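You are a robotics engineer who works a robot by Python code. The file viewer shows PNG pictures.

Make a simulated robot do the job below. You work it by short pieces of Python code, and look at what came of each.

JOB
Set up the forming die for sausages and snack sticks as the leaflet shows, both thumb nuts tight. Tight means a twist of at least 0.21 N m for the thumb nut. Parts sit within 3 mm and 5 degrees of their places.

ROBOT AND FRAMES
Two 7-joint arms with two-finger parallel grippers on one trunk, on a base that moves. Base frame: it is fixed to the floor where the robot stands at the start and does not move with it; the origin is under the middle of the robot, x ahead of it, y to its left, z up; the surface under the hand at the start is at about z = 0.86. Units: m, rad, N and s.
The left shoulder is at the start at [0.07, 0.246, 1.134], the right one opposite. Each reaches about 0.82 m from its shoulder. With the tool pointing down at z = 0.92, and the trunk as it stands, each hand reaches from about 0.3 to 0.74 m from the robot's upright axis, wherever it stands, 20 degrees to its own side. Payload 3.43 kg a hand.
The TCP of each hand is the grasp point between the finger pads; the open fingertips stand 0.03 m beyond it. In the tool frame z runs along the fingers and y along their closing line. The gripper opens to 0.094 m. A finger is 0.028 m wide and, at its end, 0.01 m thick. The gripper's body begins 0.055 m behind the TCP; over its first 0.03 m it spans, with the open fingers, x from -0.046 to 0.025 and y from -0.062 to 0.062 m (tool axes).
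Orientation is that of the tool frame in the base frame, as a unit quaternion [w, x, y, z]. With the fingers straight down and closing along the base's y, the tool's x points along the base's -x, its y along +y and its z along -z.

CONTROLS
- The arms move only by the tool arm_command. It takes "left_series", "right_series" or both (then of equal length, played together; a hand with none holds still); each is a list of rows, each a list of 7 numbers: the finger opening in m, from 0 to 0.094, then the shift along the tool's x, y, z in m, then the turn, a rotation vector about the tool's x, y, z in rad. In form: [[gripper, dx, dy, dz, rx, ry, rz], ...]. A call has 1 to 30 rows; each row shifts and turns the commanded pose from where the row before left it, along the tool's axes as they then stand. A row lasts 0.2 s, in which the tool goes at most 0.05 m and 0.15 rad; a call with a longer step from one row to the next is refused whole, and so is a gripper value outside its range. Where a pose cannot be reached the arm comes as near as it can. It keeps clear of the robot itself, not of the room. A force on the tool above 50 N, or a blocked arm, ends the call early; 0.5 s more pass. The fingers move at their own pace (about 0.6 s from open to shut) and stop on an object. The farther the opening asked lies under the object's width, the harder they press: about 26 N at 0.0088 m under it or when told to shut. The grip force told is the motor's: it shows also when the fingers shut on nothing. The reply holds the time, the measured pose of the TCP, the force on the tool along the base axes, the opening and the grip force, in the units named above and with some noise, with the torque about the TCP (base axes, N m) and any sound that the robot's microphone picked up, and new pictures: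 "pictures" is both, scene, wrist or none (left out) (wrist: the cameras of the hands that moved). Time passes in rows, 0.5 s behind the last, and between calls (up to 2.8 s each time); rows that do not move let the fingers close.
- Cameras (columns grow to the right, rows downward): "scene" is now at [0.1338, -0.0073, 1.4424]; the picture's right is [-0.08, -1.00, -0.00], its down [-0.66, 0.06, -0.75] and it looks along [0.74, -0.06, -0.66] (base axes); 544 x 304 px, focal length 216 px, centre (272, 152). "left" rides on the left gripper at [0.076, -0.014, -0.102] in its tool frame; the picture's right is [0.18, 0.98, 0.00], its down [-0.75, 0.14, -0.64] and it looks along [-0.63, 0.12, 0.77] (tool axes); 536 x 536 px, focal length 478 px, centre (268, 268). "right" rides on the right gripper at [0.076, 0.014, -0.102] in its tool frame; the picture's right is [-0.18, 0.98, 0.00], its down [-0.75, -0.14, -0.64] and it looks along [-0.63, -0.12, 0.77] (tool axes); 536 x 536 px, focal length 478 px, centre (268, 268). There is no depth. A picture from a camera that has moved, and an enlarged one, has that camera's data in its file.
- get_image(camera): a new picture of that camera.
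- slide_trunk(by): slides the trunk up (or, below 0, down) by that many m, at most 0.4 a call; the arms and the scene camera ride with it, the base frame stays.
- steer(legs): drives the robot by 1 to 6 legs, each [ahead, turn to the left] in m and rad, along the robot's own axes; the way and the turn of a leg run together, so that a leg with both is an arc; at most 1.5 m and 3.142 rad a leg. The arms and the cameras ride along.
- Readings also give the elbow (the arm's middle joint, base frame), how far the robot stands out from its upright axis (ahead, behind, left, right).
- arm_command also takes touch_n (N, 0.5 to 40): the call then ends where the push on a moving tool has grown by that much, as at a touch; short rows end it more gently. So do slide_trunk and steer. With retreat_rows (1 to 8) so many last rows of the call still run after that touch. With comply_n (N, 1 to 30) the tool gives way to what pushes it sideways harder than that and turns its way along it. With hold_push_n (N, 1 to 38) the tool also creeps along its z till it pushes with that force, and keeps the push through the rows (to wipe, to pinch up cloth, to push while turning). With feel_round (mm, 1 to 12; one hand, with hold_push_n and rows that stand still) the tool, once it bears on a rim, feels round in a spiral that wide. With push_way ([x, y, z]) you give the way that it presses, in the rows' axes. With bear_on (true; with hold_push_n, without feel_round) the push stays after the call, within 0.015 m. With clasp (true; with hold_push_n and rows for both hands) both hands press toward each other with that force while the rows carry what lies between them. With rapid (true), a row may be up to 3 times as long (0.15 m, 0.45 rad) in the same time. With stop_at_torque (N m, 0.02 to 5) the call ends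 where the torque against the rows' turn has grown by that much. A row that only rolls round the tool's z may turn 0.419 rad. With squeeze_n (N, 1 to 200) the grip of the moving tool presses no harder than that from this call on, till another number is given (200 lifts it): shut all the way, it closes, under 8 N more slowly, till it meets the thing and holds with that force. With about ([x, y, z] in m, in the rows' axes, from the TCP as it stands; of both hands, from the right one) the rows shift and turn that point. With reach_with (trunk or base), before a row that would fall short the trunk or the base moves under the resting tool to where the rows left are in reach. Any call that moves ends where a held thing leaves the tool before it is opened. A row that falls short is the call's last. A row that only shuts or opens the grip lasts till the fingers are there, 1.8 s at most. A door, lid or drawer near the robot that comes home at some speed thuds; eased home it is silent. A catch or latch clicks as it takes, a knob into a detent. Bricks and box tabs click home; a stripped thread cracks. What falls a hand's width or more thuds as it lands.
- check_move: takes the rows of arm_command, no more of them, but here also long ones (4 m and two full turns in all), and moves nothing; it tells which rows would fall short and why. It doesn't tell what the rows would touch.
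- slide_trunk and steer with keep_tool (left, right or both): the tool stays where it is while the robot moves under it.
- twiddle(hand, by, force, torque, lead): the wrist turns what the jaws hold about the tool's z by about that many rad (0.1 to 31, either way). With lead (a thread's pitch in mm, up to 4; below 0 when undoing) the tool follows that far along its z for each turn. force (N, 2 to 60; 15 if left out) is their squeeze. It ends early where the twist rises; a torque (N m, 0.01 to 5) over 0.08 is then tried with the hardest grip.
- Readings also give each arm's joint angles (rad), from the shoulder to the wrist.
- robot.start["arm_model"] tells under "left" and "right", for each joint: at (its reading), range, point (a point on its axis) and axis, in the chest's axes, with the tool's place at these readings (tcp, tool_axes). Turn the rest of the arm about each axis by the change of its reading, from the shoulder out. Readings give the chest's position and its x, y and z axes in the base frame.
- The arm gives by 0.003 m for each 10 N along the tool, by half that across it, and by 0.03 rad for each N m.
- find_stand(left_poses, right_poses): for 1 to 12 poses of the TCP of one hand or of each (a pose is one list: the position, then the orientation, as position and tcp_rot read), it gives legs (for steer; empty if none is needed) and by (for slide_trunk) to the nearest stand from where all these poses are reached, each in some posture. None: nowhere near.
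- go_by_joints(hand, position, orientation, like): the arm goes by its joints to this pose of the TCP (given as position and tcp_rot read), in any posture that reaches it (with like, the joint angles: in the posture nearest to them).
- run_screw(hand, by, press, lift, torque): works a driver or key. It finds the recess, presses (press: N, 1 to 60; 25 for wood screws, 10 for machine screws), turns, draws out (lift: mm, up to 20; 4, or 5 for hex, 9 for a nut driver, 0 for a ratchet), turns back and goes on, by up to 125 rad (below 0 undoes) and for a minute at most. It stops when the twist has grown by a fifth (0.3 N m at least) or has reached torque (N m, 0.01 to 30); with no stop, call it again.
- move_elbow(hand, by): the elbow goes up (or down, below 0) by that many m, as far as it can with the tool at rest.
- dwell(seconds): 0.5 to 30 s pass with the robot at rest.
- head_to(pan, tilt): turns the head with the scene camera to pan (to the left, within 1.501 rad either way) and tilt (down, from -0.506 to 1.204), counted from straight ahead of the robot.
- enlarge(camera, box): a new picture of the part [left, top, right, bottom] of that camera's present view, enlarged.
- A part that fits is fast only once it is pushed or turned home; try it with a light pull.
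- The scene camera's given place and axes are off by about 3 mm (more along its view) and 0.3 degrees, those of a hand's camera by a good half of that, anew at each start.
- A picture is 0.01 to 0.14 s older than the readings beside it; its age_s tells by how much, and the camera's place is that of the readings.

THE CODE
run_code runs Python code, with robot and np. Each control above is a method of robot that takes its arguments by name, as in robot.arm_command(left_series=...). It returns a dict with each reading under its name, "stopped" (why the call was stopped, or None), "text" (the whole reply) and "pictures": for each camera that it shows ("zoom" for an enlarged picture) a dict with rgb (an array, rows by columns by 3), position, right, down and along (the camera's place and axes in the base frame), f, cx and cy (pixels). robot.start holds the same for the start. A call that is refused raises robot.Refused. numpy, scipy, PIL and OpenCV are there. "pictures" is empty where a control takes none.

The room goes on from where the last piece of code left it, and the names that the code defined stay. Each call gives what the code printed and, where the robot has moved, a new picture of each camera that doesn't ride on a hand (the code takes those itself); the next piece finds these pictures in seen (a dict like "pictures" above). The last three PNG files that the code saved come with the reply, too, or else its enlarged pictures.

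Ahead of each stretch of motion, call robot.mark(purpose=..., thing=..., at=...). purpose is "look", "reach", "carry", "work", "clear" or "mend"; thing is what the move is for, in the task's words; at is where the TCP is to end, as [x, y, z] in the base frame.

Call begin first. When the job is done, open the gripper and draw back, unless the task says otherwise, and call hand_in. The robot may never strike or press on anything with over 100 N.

Request:
begin()

```text
The code runs in /workdir/runs/start0.
clock: 0.0
left_position: [0.4825, 0.0754, 1.1193]
left_tcp_rot: [0.0, 0.0, 1.0, 0.001]
left_force: [0.0, 0.4, 0.5]
left_moment: [0.01, -0.02, -0.03]
left_width: 0.0941
left_grip_force: 0.1
left_joint angles: [2.733, 0.075, 0.56, 1.592, 0.14, -1.478, 1.023]
left_elbow: [0.2087, 0.2521, 1.3884]
right_position: [0.4337, -0.3453, 1.1265]
right_tcp_rot: [0.0, -0.001, 1.0, 0.0]
right_force: [-0.1, 0.5, -0.5]
right_moment: [0.0, 0.02, 0.05]
right_width: 0.0938
right_grip_force: 0.1
right_joint angles: [2.44, 1.232, 1.105, 1.873, 1.084, 2.325, 2.909]
right_elbow: [0.1569, -0.5079, 1.2187]
trunk travel left (down, up): [-0.714, 0.126]
robot x, y, heading: [-0.003, 0.0007, 0.001]
stands out: [0.543, 0.272, 0.318, 0.583]
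chest position: [0.0003, -0.0001, 1.1337]
chest axes: [[1.0, 0.0, -0.0001], [0.0, 1.0, 0.0001], [0.0001, -0.0001, 1.0]]
head pan, tilt: [-0.084, 0.726]
at 0 s; pictures: scene
```

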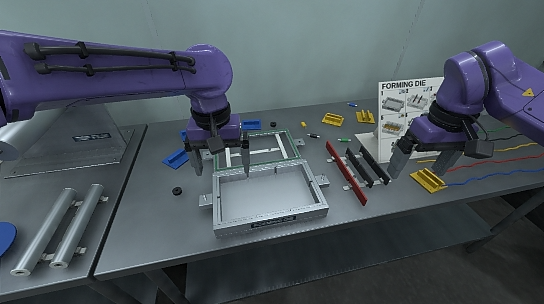

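```python
from PIL import Image
import numpy as np
def save(p,name,scale=1):
    im=Image.fromarray(np.asarray(p['rgb']).astype('uint8'))
    if scale!=1: im=im.resize((int(im.width*scale),int(im.height*scale)),Image.LANCZOS)
    im.save(name)
r=robot.enlarge(camera='scene',box=[365,70,455,170]); z1=r['pictures']['zoom']; save(z1,'a.png'); print(z1['rgb'].shape)
r=robot.enlarge(camera='scene',box=[160,110,340,245]); z2=r['pictures']['zoom']; save(z2,'b.png')
r=robot.enlarge(camera='scene',box=[290,100,430,220]); z3=r['pictures']['zoom']; save(z3,'c.png')
print(robot.start.keys()); print(robot.start['arm_model'])
```

```text
(304, 544, 3)
dict_keys(['stopped', 'text', 'clock', 'left_position', 'left_tcp_rot', 'left_force', 'left_moment', 'left_width', 'left_grip_force', 'left_joint angles', 'left_elbow', 'right_position', 'right_tcp_rot', 'right_force', 'right_moment', 'right_width', 'right_grip_force', 'right_joint angles', 'right_elbow', 'trunk travel left (down, up)', 'robot x, y, heading', 'stands out', 'chest position', 'chest axes', 'head pan, tilt', 'pictures', 'arm_model'])
{'left': {'at': [2.73249, 0.0747, 0.56077, 1.59191, 0.13893, -1.47742, 1.02294], 'range': [[-1.15192, 2.96706], [-0.40143, 2.56563], [-2.56563, 2.56563], [0.03491, 2.51327], [-2.86234, 2.86234], [-2.86234, 2.86234], [-3.00197, 3.00197]], 'point': [[0.0699, 0.1772, 0.0001], [0.0699, 0.2464, 0.0], [0.1043, 0.2529, 0.0795], [0.2082, 0.2524, 0.256], [0.3044, 0.1973, 0.2488], [0.4828, 0.0764, 0.1761], [0.4828, 0.0764, 0.1211]], 'axis': [[0.0, -1.0, 0.0001], [-0.9175, 0.0001, 0.3978], [-0.3966, -0.0748, -0.9149], [0.4628, 0.8445, -0.2697], [-0.7842, 0.5318, 0.3196], [-0.7395, -0.4506, 0.5001], [-0.0003, 0.0003, 1.0]], 'slides': [False, False, False, False, False, False, False], 'tcp': [0.4828, 0.0763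, -0.0139], 'tool_axes': [[-1.0, 0.0004, -0.0003], [0.0004, 1.0, -0.0003], [0.0003, -0.0003, -1.0]]}, 'right': {'at': [2.44084, 1.23133, 1.10532, 1.87274, 1.08367, 2.32408, 2.90964], 'range': [[-1.15192, 2.96706], [-0.40143, 2.56563], [-2.56563, 2.56563], [0.03491, 2.51327], [-2.86234, 2.86234], [-2.86234, 2.86234], [-3.00197, 3.00197]], 'point': [[0.0699, -0.1769, 0.0001], [0.0699, -0.2461, 0.0001], [0.0885, -0.328, 0.0222], [0.1583, -0.5103, 0.0844], [0.2559, -0.474, 0.1228], [0.4339, -0.3456, 0.1827], [0.4339, -0.3455, 0.1277]], 'axis': [[0.0, -1.0, 0.0001], [0.7644, -0.0001, -0.6447], [0.2147, -0.9429, 0.2546], [-0.4102, 0.1496, 0.8996], [0.7824, 0.5645, 0.2629], [0.1991, 0.8429, -0.4999], [0.0, 0.0003, -1.0]], 'slides': [False, False, False, False, False, False, False], 'tcp': [0.4339, -0.3455, -0.0073], 'tool_axes': [[-1.0, 0.0, 0.0], [0.0, 1.0, 0.0003], [0.0, 0.0003, -1.0]]}}
at 0 s; pictures: a.png, b.png, c.png
```

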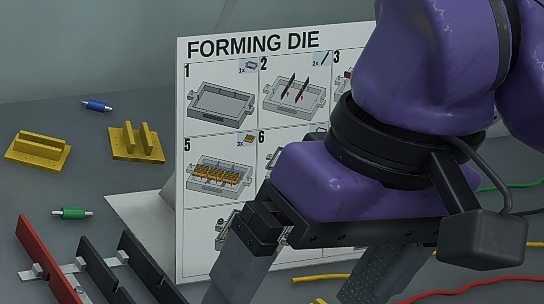

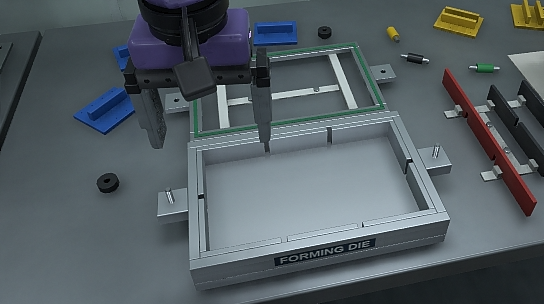

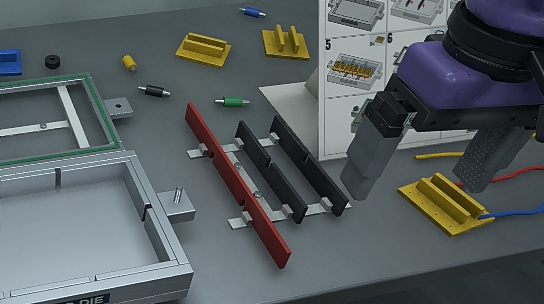

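```python
L=robot.get_image(camera='left')['pictures']['left']; save(L,'a.png',1.6)
R=robot.get_image(camera='right')['pictures']['right']; save(R,'b.png',1.6)
S=robot.get_image(camera='scene')['pictures']['scene']; save(S,'c.png',2.5)
for p in (L,R,S): print({k:v for k,v in p.items() if k!='rgb'})
print({k:v for k,v in z1.items() if k!='rgb'})
```

```text
{'position': array([0.4049, 0.0603, 1.2218]), 'right': array([-0.1841,  0.9829, -0.001 ]), 'down': array([0.7531, 0.1417, 0.6425]), 'along': array([ 0.6316,  0.1176, -0.7663]), 'f': 478.5, 'cx': 268.0, 'cy': 268.0, 'age_s': 0.035}
{'position': array([ 0.3578, -0.3315,  1.2299]), 'right': array([0.1832, 0.9831, 0.0018]), 'down': array([ 0.7532, -0.1414,  0.6424]), 'along': array([ 0.6318, -0.1164, -0.7664]), 'f': 478.5, 'cx': 268.0, 'cy': 268.0, 'age_s': 0.039}
{'position': array([ 0.1338, -0.0073,  1.4424]), 'right': array([-8.370e-02, -9.965e-01, -1.000e-04]), 'down': array([-0.662 ,  0.0557, -0.7475]), 'along': array([ 0.7448, -0.0625, -0.6643]), 'f': 216.3, 'cx': 272.0, 'cy': 152.0, 'age_s': 0.053}
{'position': array([ 0.1338, -0.0073,  1.4424]), 'right': array([-8.370e-02, -9.965e-01, -1.000e-04]), 'down': array([-0.662 ,  0.0557, -0.7475]), 'along': array([ 0.7448, -0.0625, -0.6643]), 'f': 657.7, 'cx': -147.5, 'cy': 249.3, 'age_s': 0.053}
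at 0 s; pictures: a.png, b.png, c.png
```

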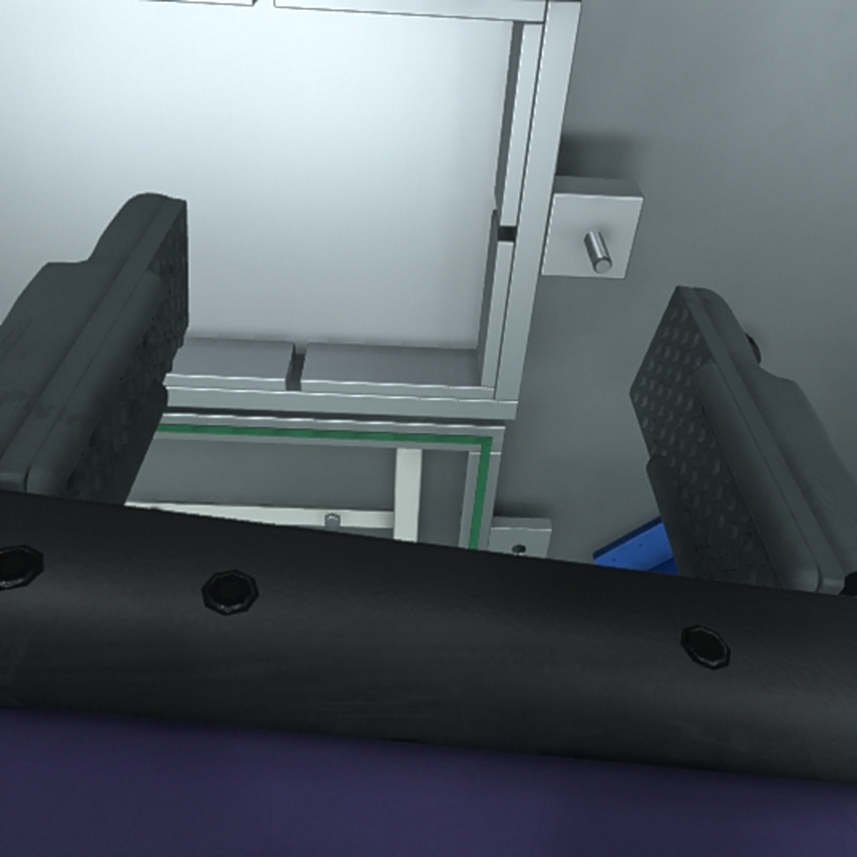

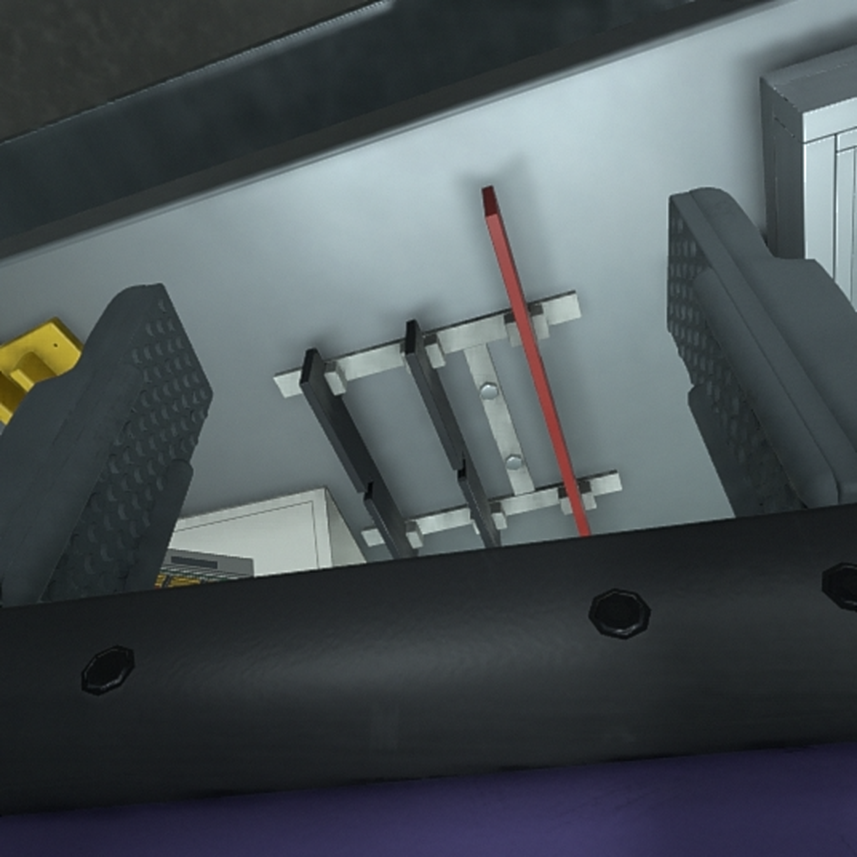

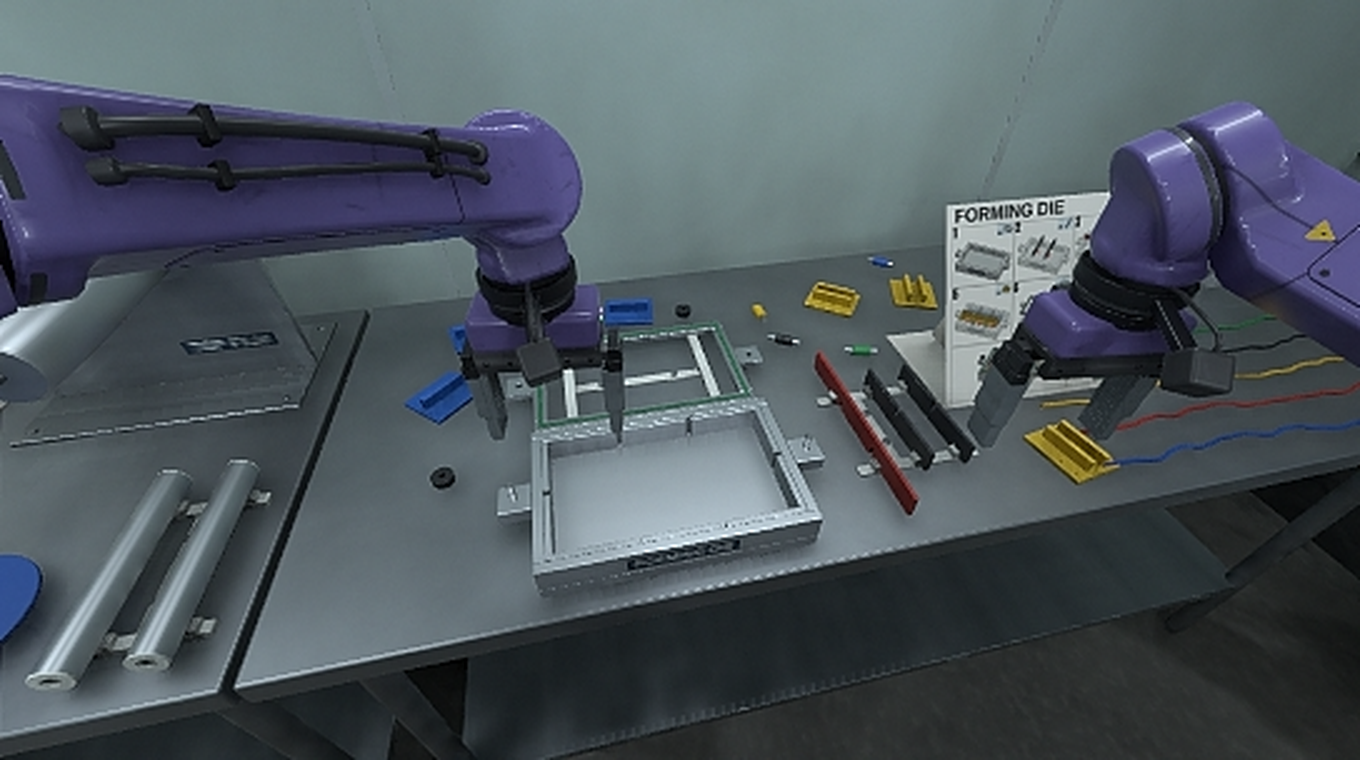

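```python
from scipy.spatial.transform import Rotation as Rot
import cv2
def ray(p,u,v):
    d=np.array(p['along'])+np.array(p['right'])*(u-p['cx'])/p['f']+np.array(p['down'])*(v-p['cy'])/p['f']
    return np.array(p['position']),d/np.linalg.norm(d)
def onz(p,u,v,z):
    o,d=ray(p,u,v); return o+d*(z-o[2])/d[2]
def proj(p,X):
    X=np.asarray(X,float)-np.array(p['position'])
    a=X@np.array(p['along'])
    return np.stack([p['cx']+p['f']*(X@np.array(p['right']))/a,p['cy']+p['f']*(X@np.array(p['down']))/a],-1)
def tri(*obs):
    A=np.zeros((3,3));b=np.zeros(3);rs=[]
    for p,u,v in obs:
        o,d=ray(p,u,v);M=np.eye(3)-np.outer(d,d);A+=M;b+=M@o;rs.append((o,M))
    X=np.linalg.solve(A,b)
    return X,[float(np.linalg.norm(M@(X-o))) for o,M in rs]
np.set_printoptions(precision=4,suppress=True,linewidth=160)
pts={'leaf_bl':(948,408),'leaf_br?':(1100,392),'nut1':(442,478),'nut2':(683,312),'red_near':(912,512),'red_far':(818,372),'blk1n':(926,469),'blk2n':(967,461),'die_fl':(540,595),'die_fr':(815,541),'y1':(832,299),'y2':(913,294),'y3':(1070,452),'blue1':(440,397),'blue2':(629,311),'pinY':(759,311),'pinK':(784,339),'pinG':(861,350),'pinB':(880,261),'tab_fl':(236,686),'tab_fr':(1360,451),'tab_bl':(369,311)}
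for k,(u,v) in pts.items(): print(k,onz(S,u/2.5,v/2.5,0.86))
r=robot.enlarge(camera='scene',box=[372,76,446,118]); save(r['pictures']['zoom'],'a.png',2)
r=robot.enlarge(camera='scene',box=[372,110,446,152]); save(r['pictures']['zoom'],'b.png',2)
```

```text
leaf_bl [ 0.688  -0.4658  0.86  ]
leaf_br? [ 0.7026 -0.7216  0.86  ]
nut1 [0.6157 0.2739 0.86  ]
nut2 [ 0.9789 -0.0839  0.86  ]
red_near [ 0.5102 -0.335   0.86  ]
red_far [ 0.7875 -0.2905  0.86  ]
blk1n [ 0.576  -0.3821  0.86  ]
blk2n [ 0.5848 -0.4447  0.86  ]
die_fl [0.4386 0.1245 0.86  ]
die_fr [ 0.4797 -0.2008  0.86  ]
y1 [ 0.9989 -0.3773  0.86  ]
y2 [ 1.0029 -0.5419  0.86  ]
y3 [ 0.5884 -0.5972  0.86  ]
blue1 [0.7783 0.3158 0.86  ]
blue2 [0.9908 0.0177 0.86  ]
pinY [ 0.9702 -0.2276  0.86  ]
pinK [ 0.8803 -0.2549  0.86  ]
pinG [ 0.8384 -0.3805  0.86  ]
pinB [ 1.1353 -0.5238  0.86  ]
tab_fl [0.3689 0.4144 0.86  ]
tab_fr [ 0.5559 -1.0065  0.86  ]
tab_bl [1.0321 0.5082 0.86  ]
at 0 s; pictures: a.png, b.png
```

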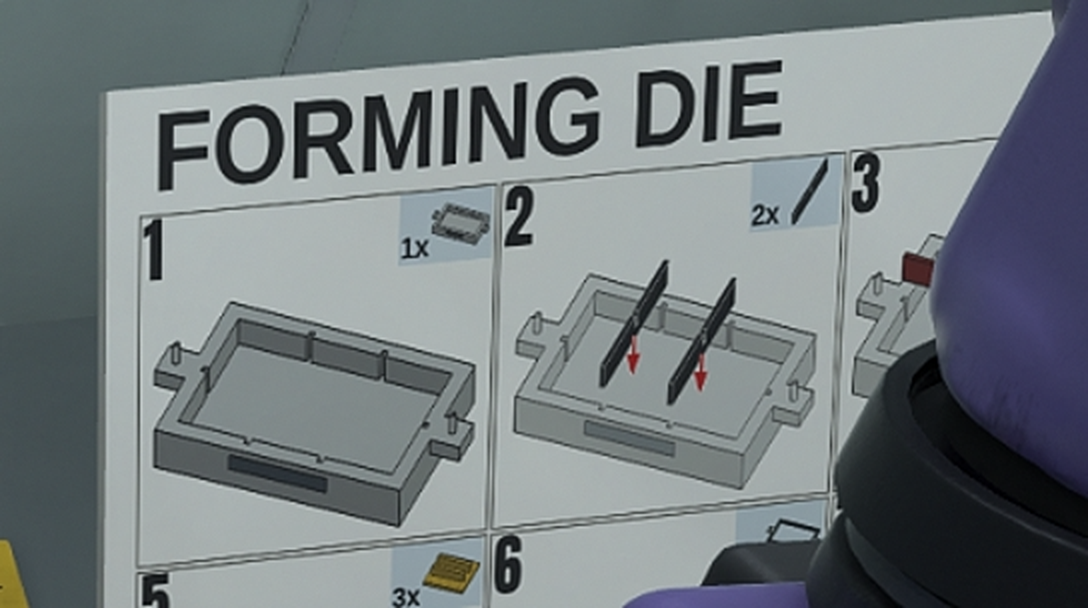

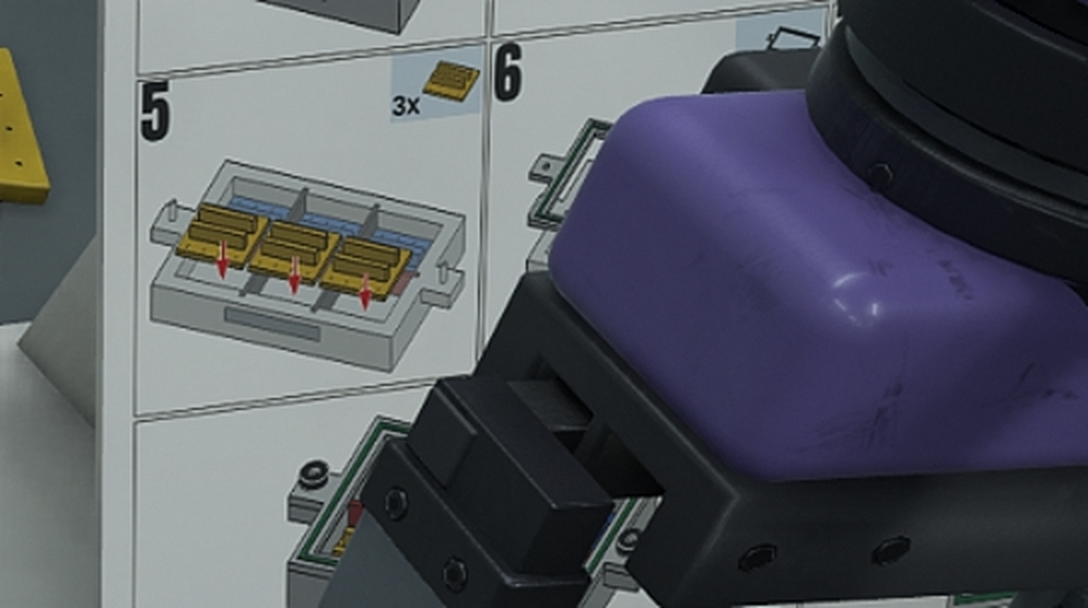

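```python
def zoom(cam,box,name=None,scale=2):
    p=robot.enlarge(camera=cam,box=[int(b) for b in box])['pictures']['zoom']
    if name: save(p,name,scale)
    return p
zA=zoom('scene',[190,160,280,210],'a.png')
zB=zoom('scene',[255,150,345,200],'b.png')
zC=zoom('scene',[200,185,335,260],'c.png')
for p in (zA,zB,zC): print(p['rgb'].shape,p['f'],p['cx'],p['cy'])
```

```text
(304, 544, 3) 1307.7 495.6 -47.5
(304, 544, 3) 1307.7 102.8 13.0
(304, 544, 3) 871.8 290.1 -132.1
at 0 s; pictures: a.png, b.png, c.png
```

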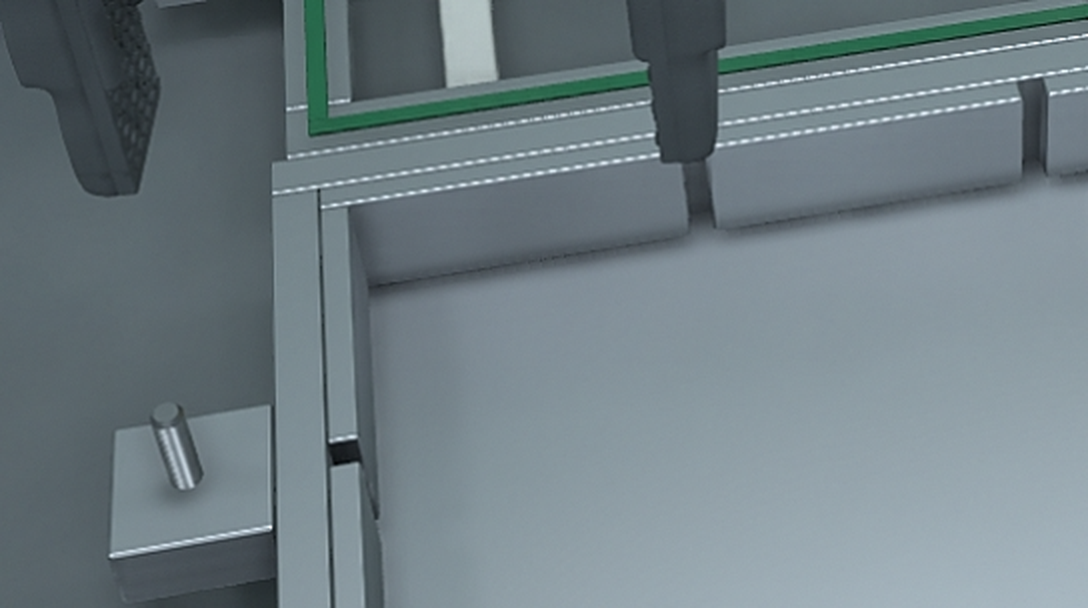

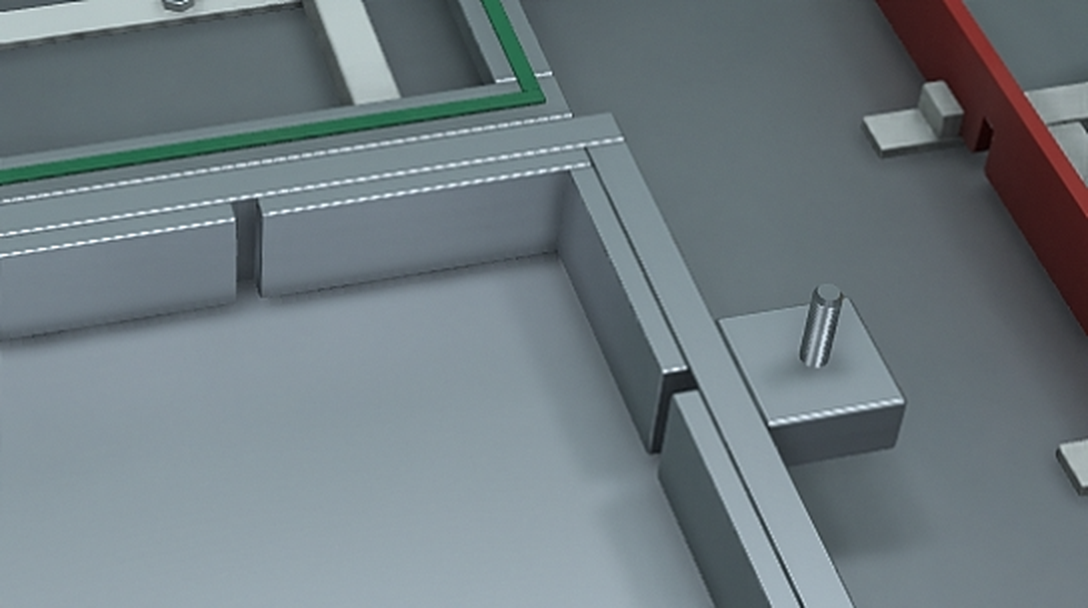

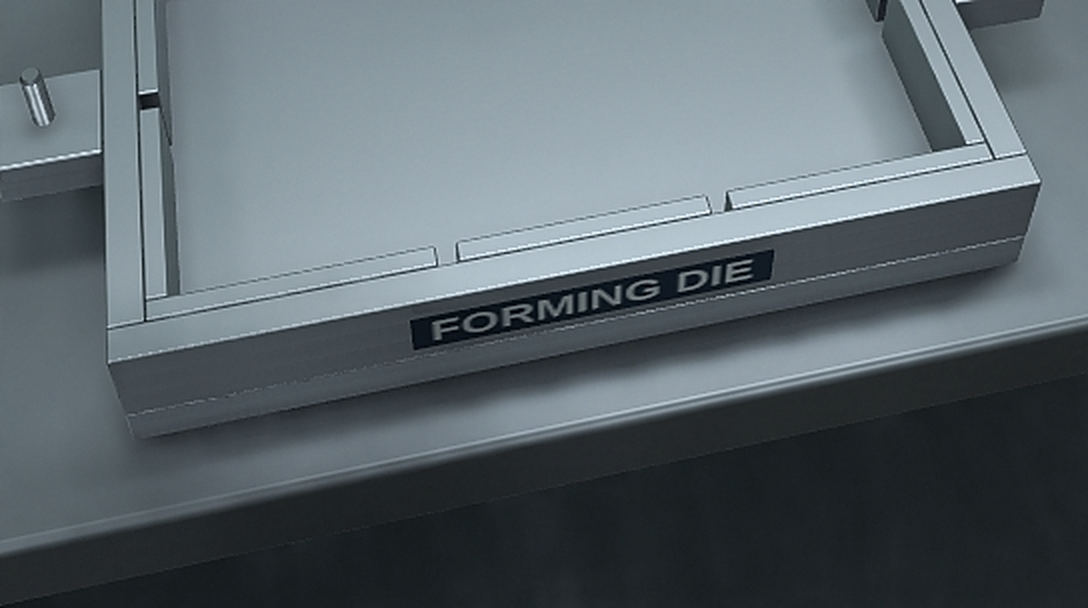

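```python
lA=zoom('left',[260,90,440,270],'a.png')
lB=zoom('left',[100,170,360,360],'b.png')
rA=zoom('right',[160,100,410,350],'c.png')
for p in (lA,lB,rA): print(p['rgb'].shape,p['f'],p['cx'],p['cy'],p['position'])
```

```text
(536, 536, 3) 1424.9 23.8 530.0 [0.4049 0.0603 1.2218]
(536, 536, 3) 986.5 346.3 274.2 [0.4049 0.0603 1.2218]
(536, 536, 3) 1026.0 231.6 360.2 [ 0.3578 -0.3315  1.2299]
at 0 s; pictures: a.png, b.png, c.png
```

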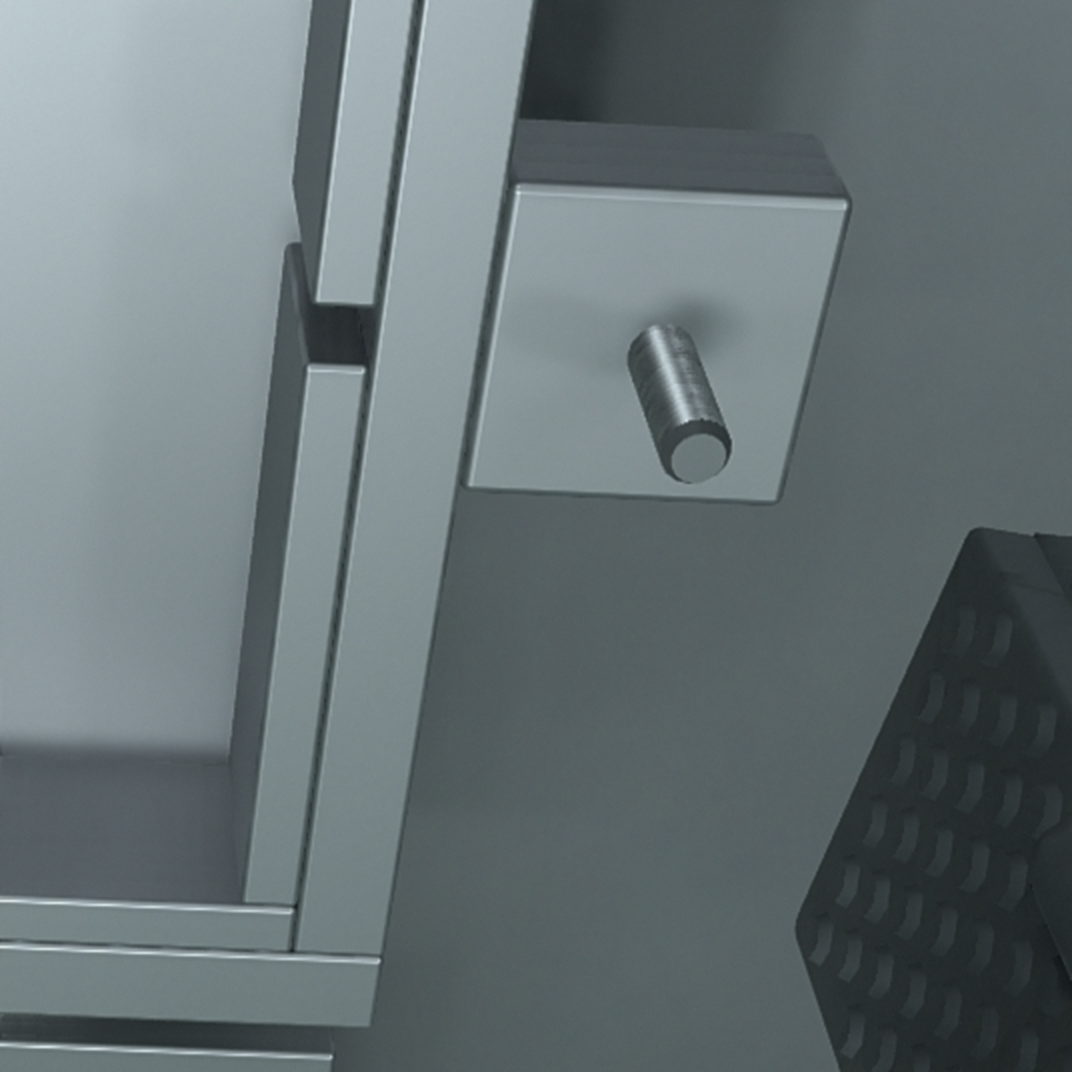

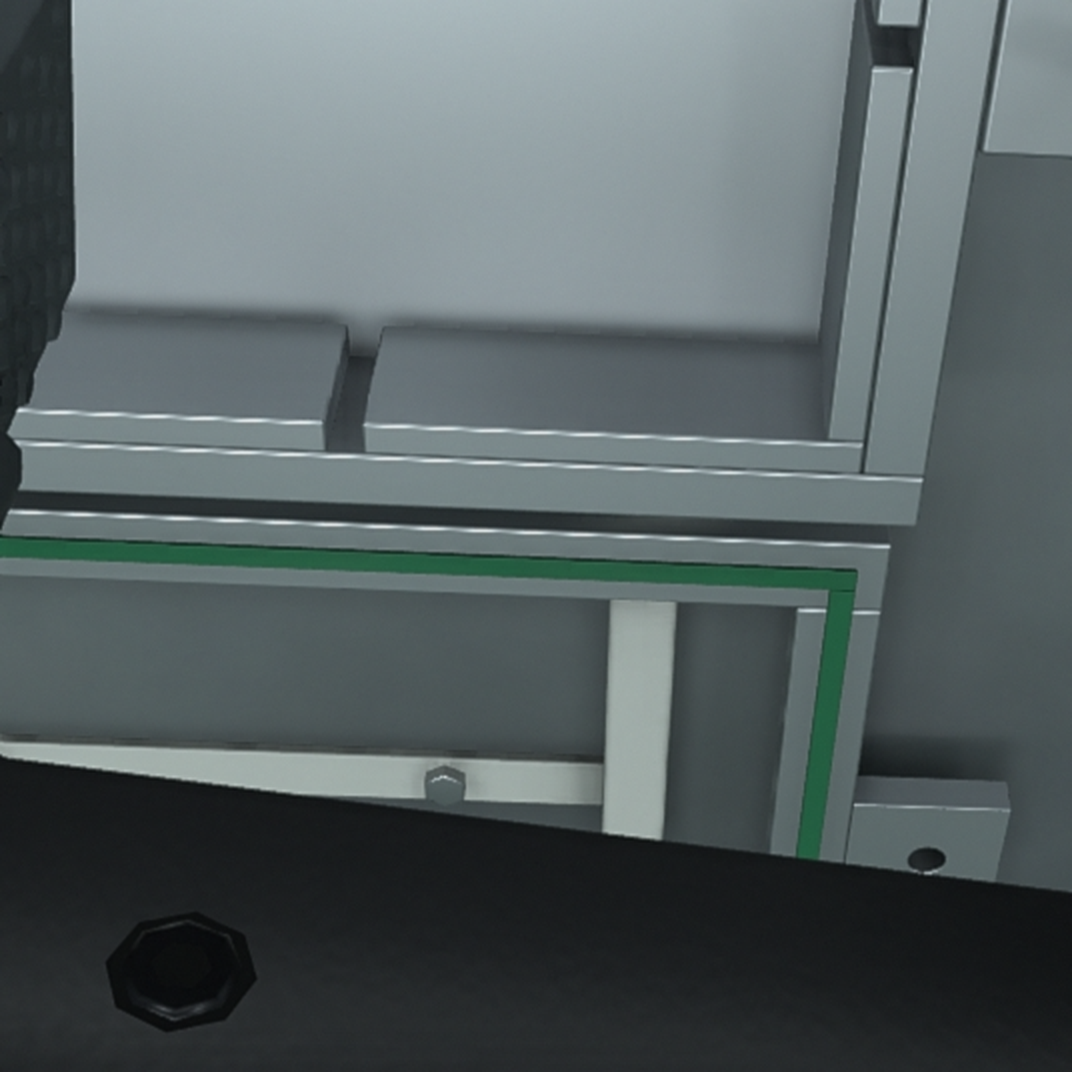

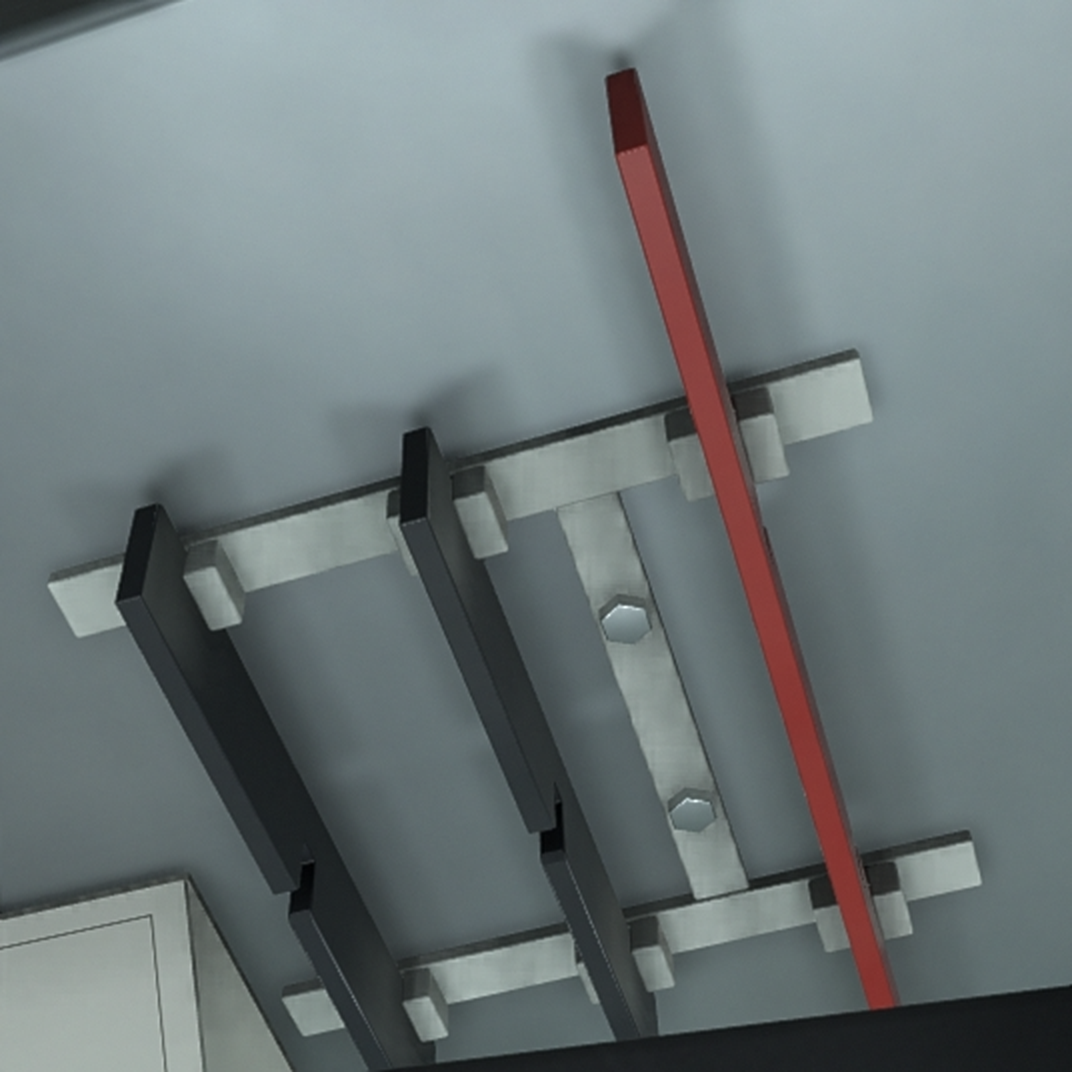

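```python
zD=zoom('scene',[300,135,430,210],'a.png')
zE=zoom('scene',[150,110,290,185],'b.png')
zF=zoom('scene',[260,95,390,165],'c.png')
```

```text
at 0 s; pictures: a.png, b.png, c.png
```

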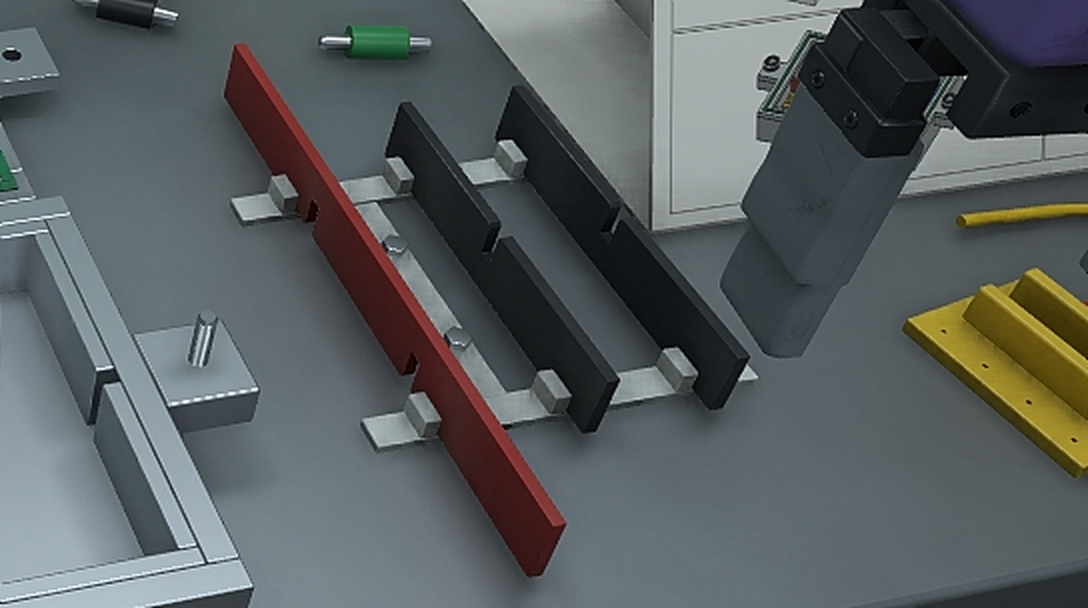

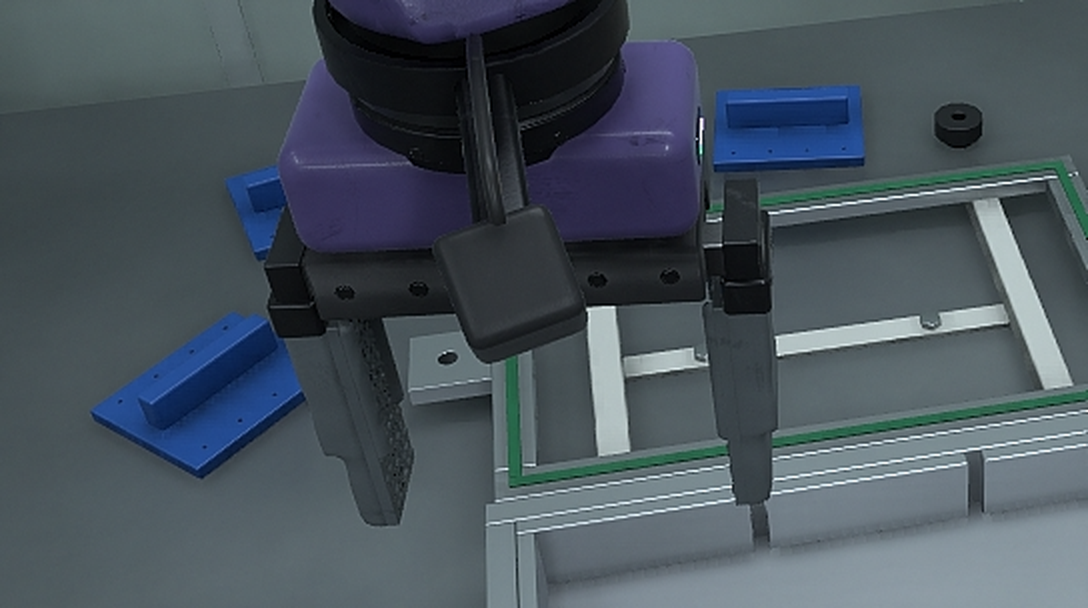

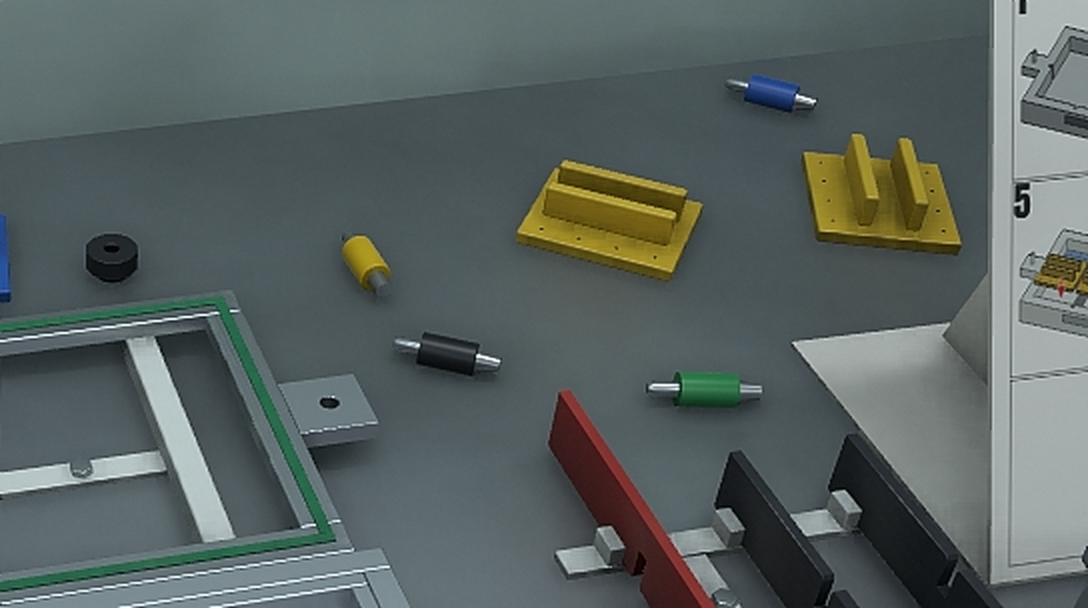

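```python
def T2(*obs):
    X,e=tri(*[(p,u/2,v/2) for p,u,v in obs]); return X,np.round(np.array(e)*1000,1)
def Z2(p,u,v,z): return onz(p,u/2,v/2,z)
print('studL top',*T2((zA,166,412),(lA,698,458)))
print('ear FL',*T2((zA,109,557),(lA,850,201)))
print('ear BL',*T2((zA,115,430),(lA,779,502)))
print('ear F in',*T2((zA,271,528),(lA,517,185)))
print('ear FL bottom',*T2((zA,122,604),(lA,814,134)))
print('box BL outer',*T2((zA,272,162),(lA,370,1026)))
print('box BL inner top',*T2((zA,349,206),(lA,245,904)))
print('box BL inner floor',*T2((zA,369,286),(lA,229,760)))
print('slotL far top',*T2((zA,357,438),(lA,308,367)))
print('frame green FL',*T2((zA,309,136),(lB,857,571)))
print('frame hole L',*T2((zE,447,358),(lB,926,859)))
print('frame bolt',*T2((zE,703,351),(lB,445,790)))
print('red near top L',*T2((zD,554,527),(rA,647,146)))
print('red near top R',*T2((zD,566,524),(rA,616,153)))
print('red near bot L',*T2((zD,530,577),(rA,634,68)))
print('b1 near top L',*T2((zD,608,381),(rA,428,517)))
print('b1 near top R',*T2((zD,620,379),(rA,400,523)))
print('b1 near bot L',*T2((zD,585,433),(rA,428,427)))
print('b2 near top L',*T2((zD,739,360),(rA,142,597)))
print('b2 near top R',*T2((zD,750,358),(rA,116,602)))
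print('b1 notch far top L',*T2((zD,487,224),(rA,564,848)))
print('b1 notch near top L',*T2((zD,499,239),(rA,553,828)))
print('b2 notch far top L',*T2((zD,612,205),(rA,311,905)))
print('bolt near',*T2((zD,457,335),(rA,626,624)))
print('bolt far',*T2((zD,394,242),(rA,692,813)))
print('rack corner',*T2((zD,377,447),(rA,859,358)))
print('box FR top',*T2((zC,1041,181),(R,803/0.8,113/0.8)))
print('box FR bot',*T2((zC,1017,260),(R,761/0.8,76/0.8)))
```

```text
studL top [0.5478 0.1629 0.9218] [1.1 1.1]
ear FL [0.524  0.1782 0.897 ] [1. 1.]
ear BL [0.5643 0.1839 0.8954] [1.4 1.4]
ear F in [0.5304 0.1397 0.895 ] [0.6 0.6]
ear FL bottom [0.5245 0.179  0.8758] [0.4 0.4]
box BL outer [0.6727 0.1602 0.877 ] [1.2 1.2]
box BL inner top [0.6547 0.1363 0.8752] [1. 1.]
box BL inner floor [0.6466 0.1335 0.849 ] [0.6 0.6]
slotL far top [0.5603 0.1221 0.8896] [0.5 0.5]
frame green FL [0.7255 0.1626 0.8323] [0.9 0.9]
frame hole L [0.8185 0.2049 0.841 ] [2.6 2.6]
frame bolt [0.8181 0.0675 0.8373] [3.1 3.1]
red near top L [ 0.5107 -0.3286  0.8911] [3.6 3.6]
red near top R [ 0.5116 -0.334   0.8906] [3.2 3.2]
red near bot L [ 0.5105 -0.3287  0.8581] [3.3 3.3]
b1 near top L [ 0.5791 -0.3806  0.8914] [3.9 3.9]
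b1 near top R [ 0.5802 -0.3865  0.8907] [3.8 3.8]
b1 near bot L [ 0.5794 -0.3813  0.8575] [4. 4.]
b2 near top L [ 0.5899 -0.4432  0.8871] [4.6 4.6]
b2 near top R [ 0.5913 -0.4493  0.8858] [4.3 4.3]
b1 notch far top L [ 0.6729 -0.3672  0.8914] [3.9 3.9]
b1 notch near top L [ 0.6635 -0.3685  0.8927] [5.1 5.1]
b2 notch far top L [ 0.6774 -0.4265  0.8941] [3.9 3.9]
bolt near [ 0.6358 -0.3467  0.8605] [4.3 4.3]
bolt far [ 0.6937 -0.3381  0.8625] [4.5 4.5]
rack corner [ 0.5791 -0.291   0.858 ] [4. 4.]
box FR top [ 0.4826 -0.2013  0.909 ] [3. 3.]
box FR bot [ 0.4826 -0.2012  0.8573] [3.1 3.1]
at 0 s; pictures: none, as the robot has not moved
```

```python
def bright(p,name,scale=2,g=0.5):
    a=(np.asarray(p['rgb'])/255.)**g*255
    Image.fromarray(a.astype('uint8')).resize((a.shape[1]*scale,a.shape[0]*scale),Image.LANCZOS).save(name)
zG=zoom('scene',[100,160,544,304]); bright(zG,'a.png')
rB=zoom('right',[0,0,536,536]); bright(rB,'b.png')
rC=zoom('right',[416,0,536,180],'c.png')
print(zG['f'],zG['cx'],zG['cy'])
```

```text
265.1 210.7 117.8
at 0 s; pictures: a.png, b.png, c.png
```

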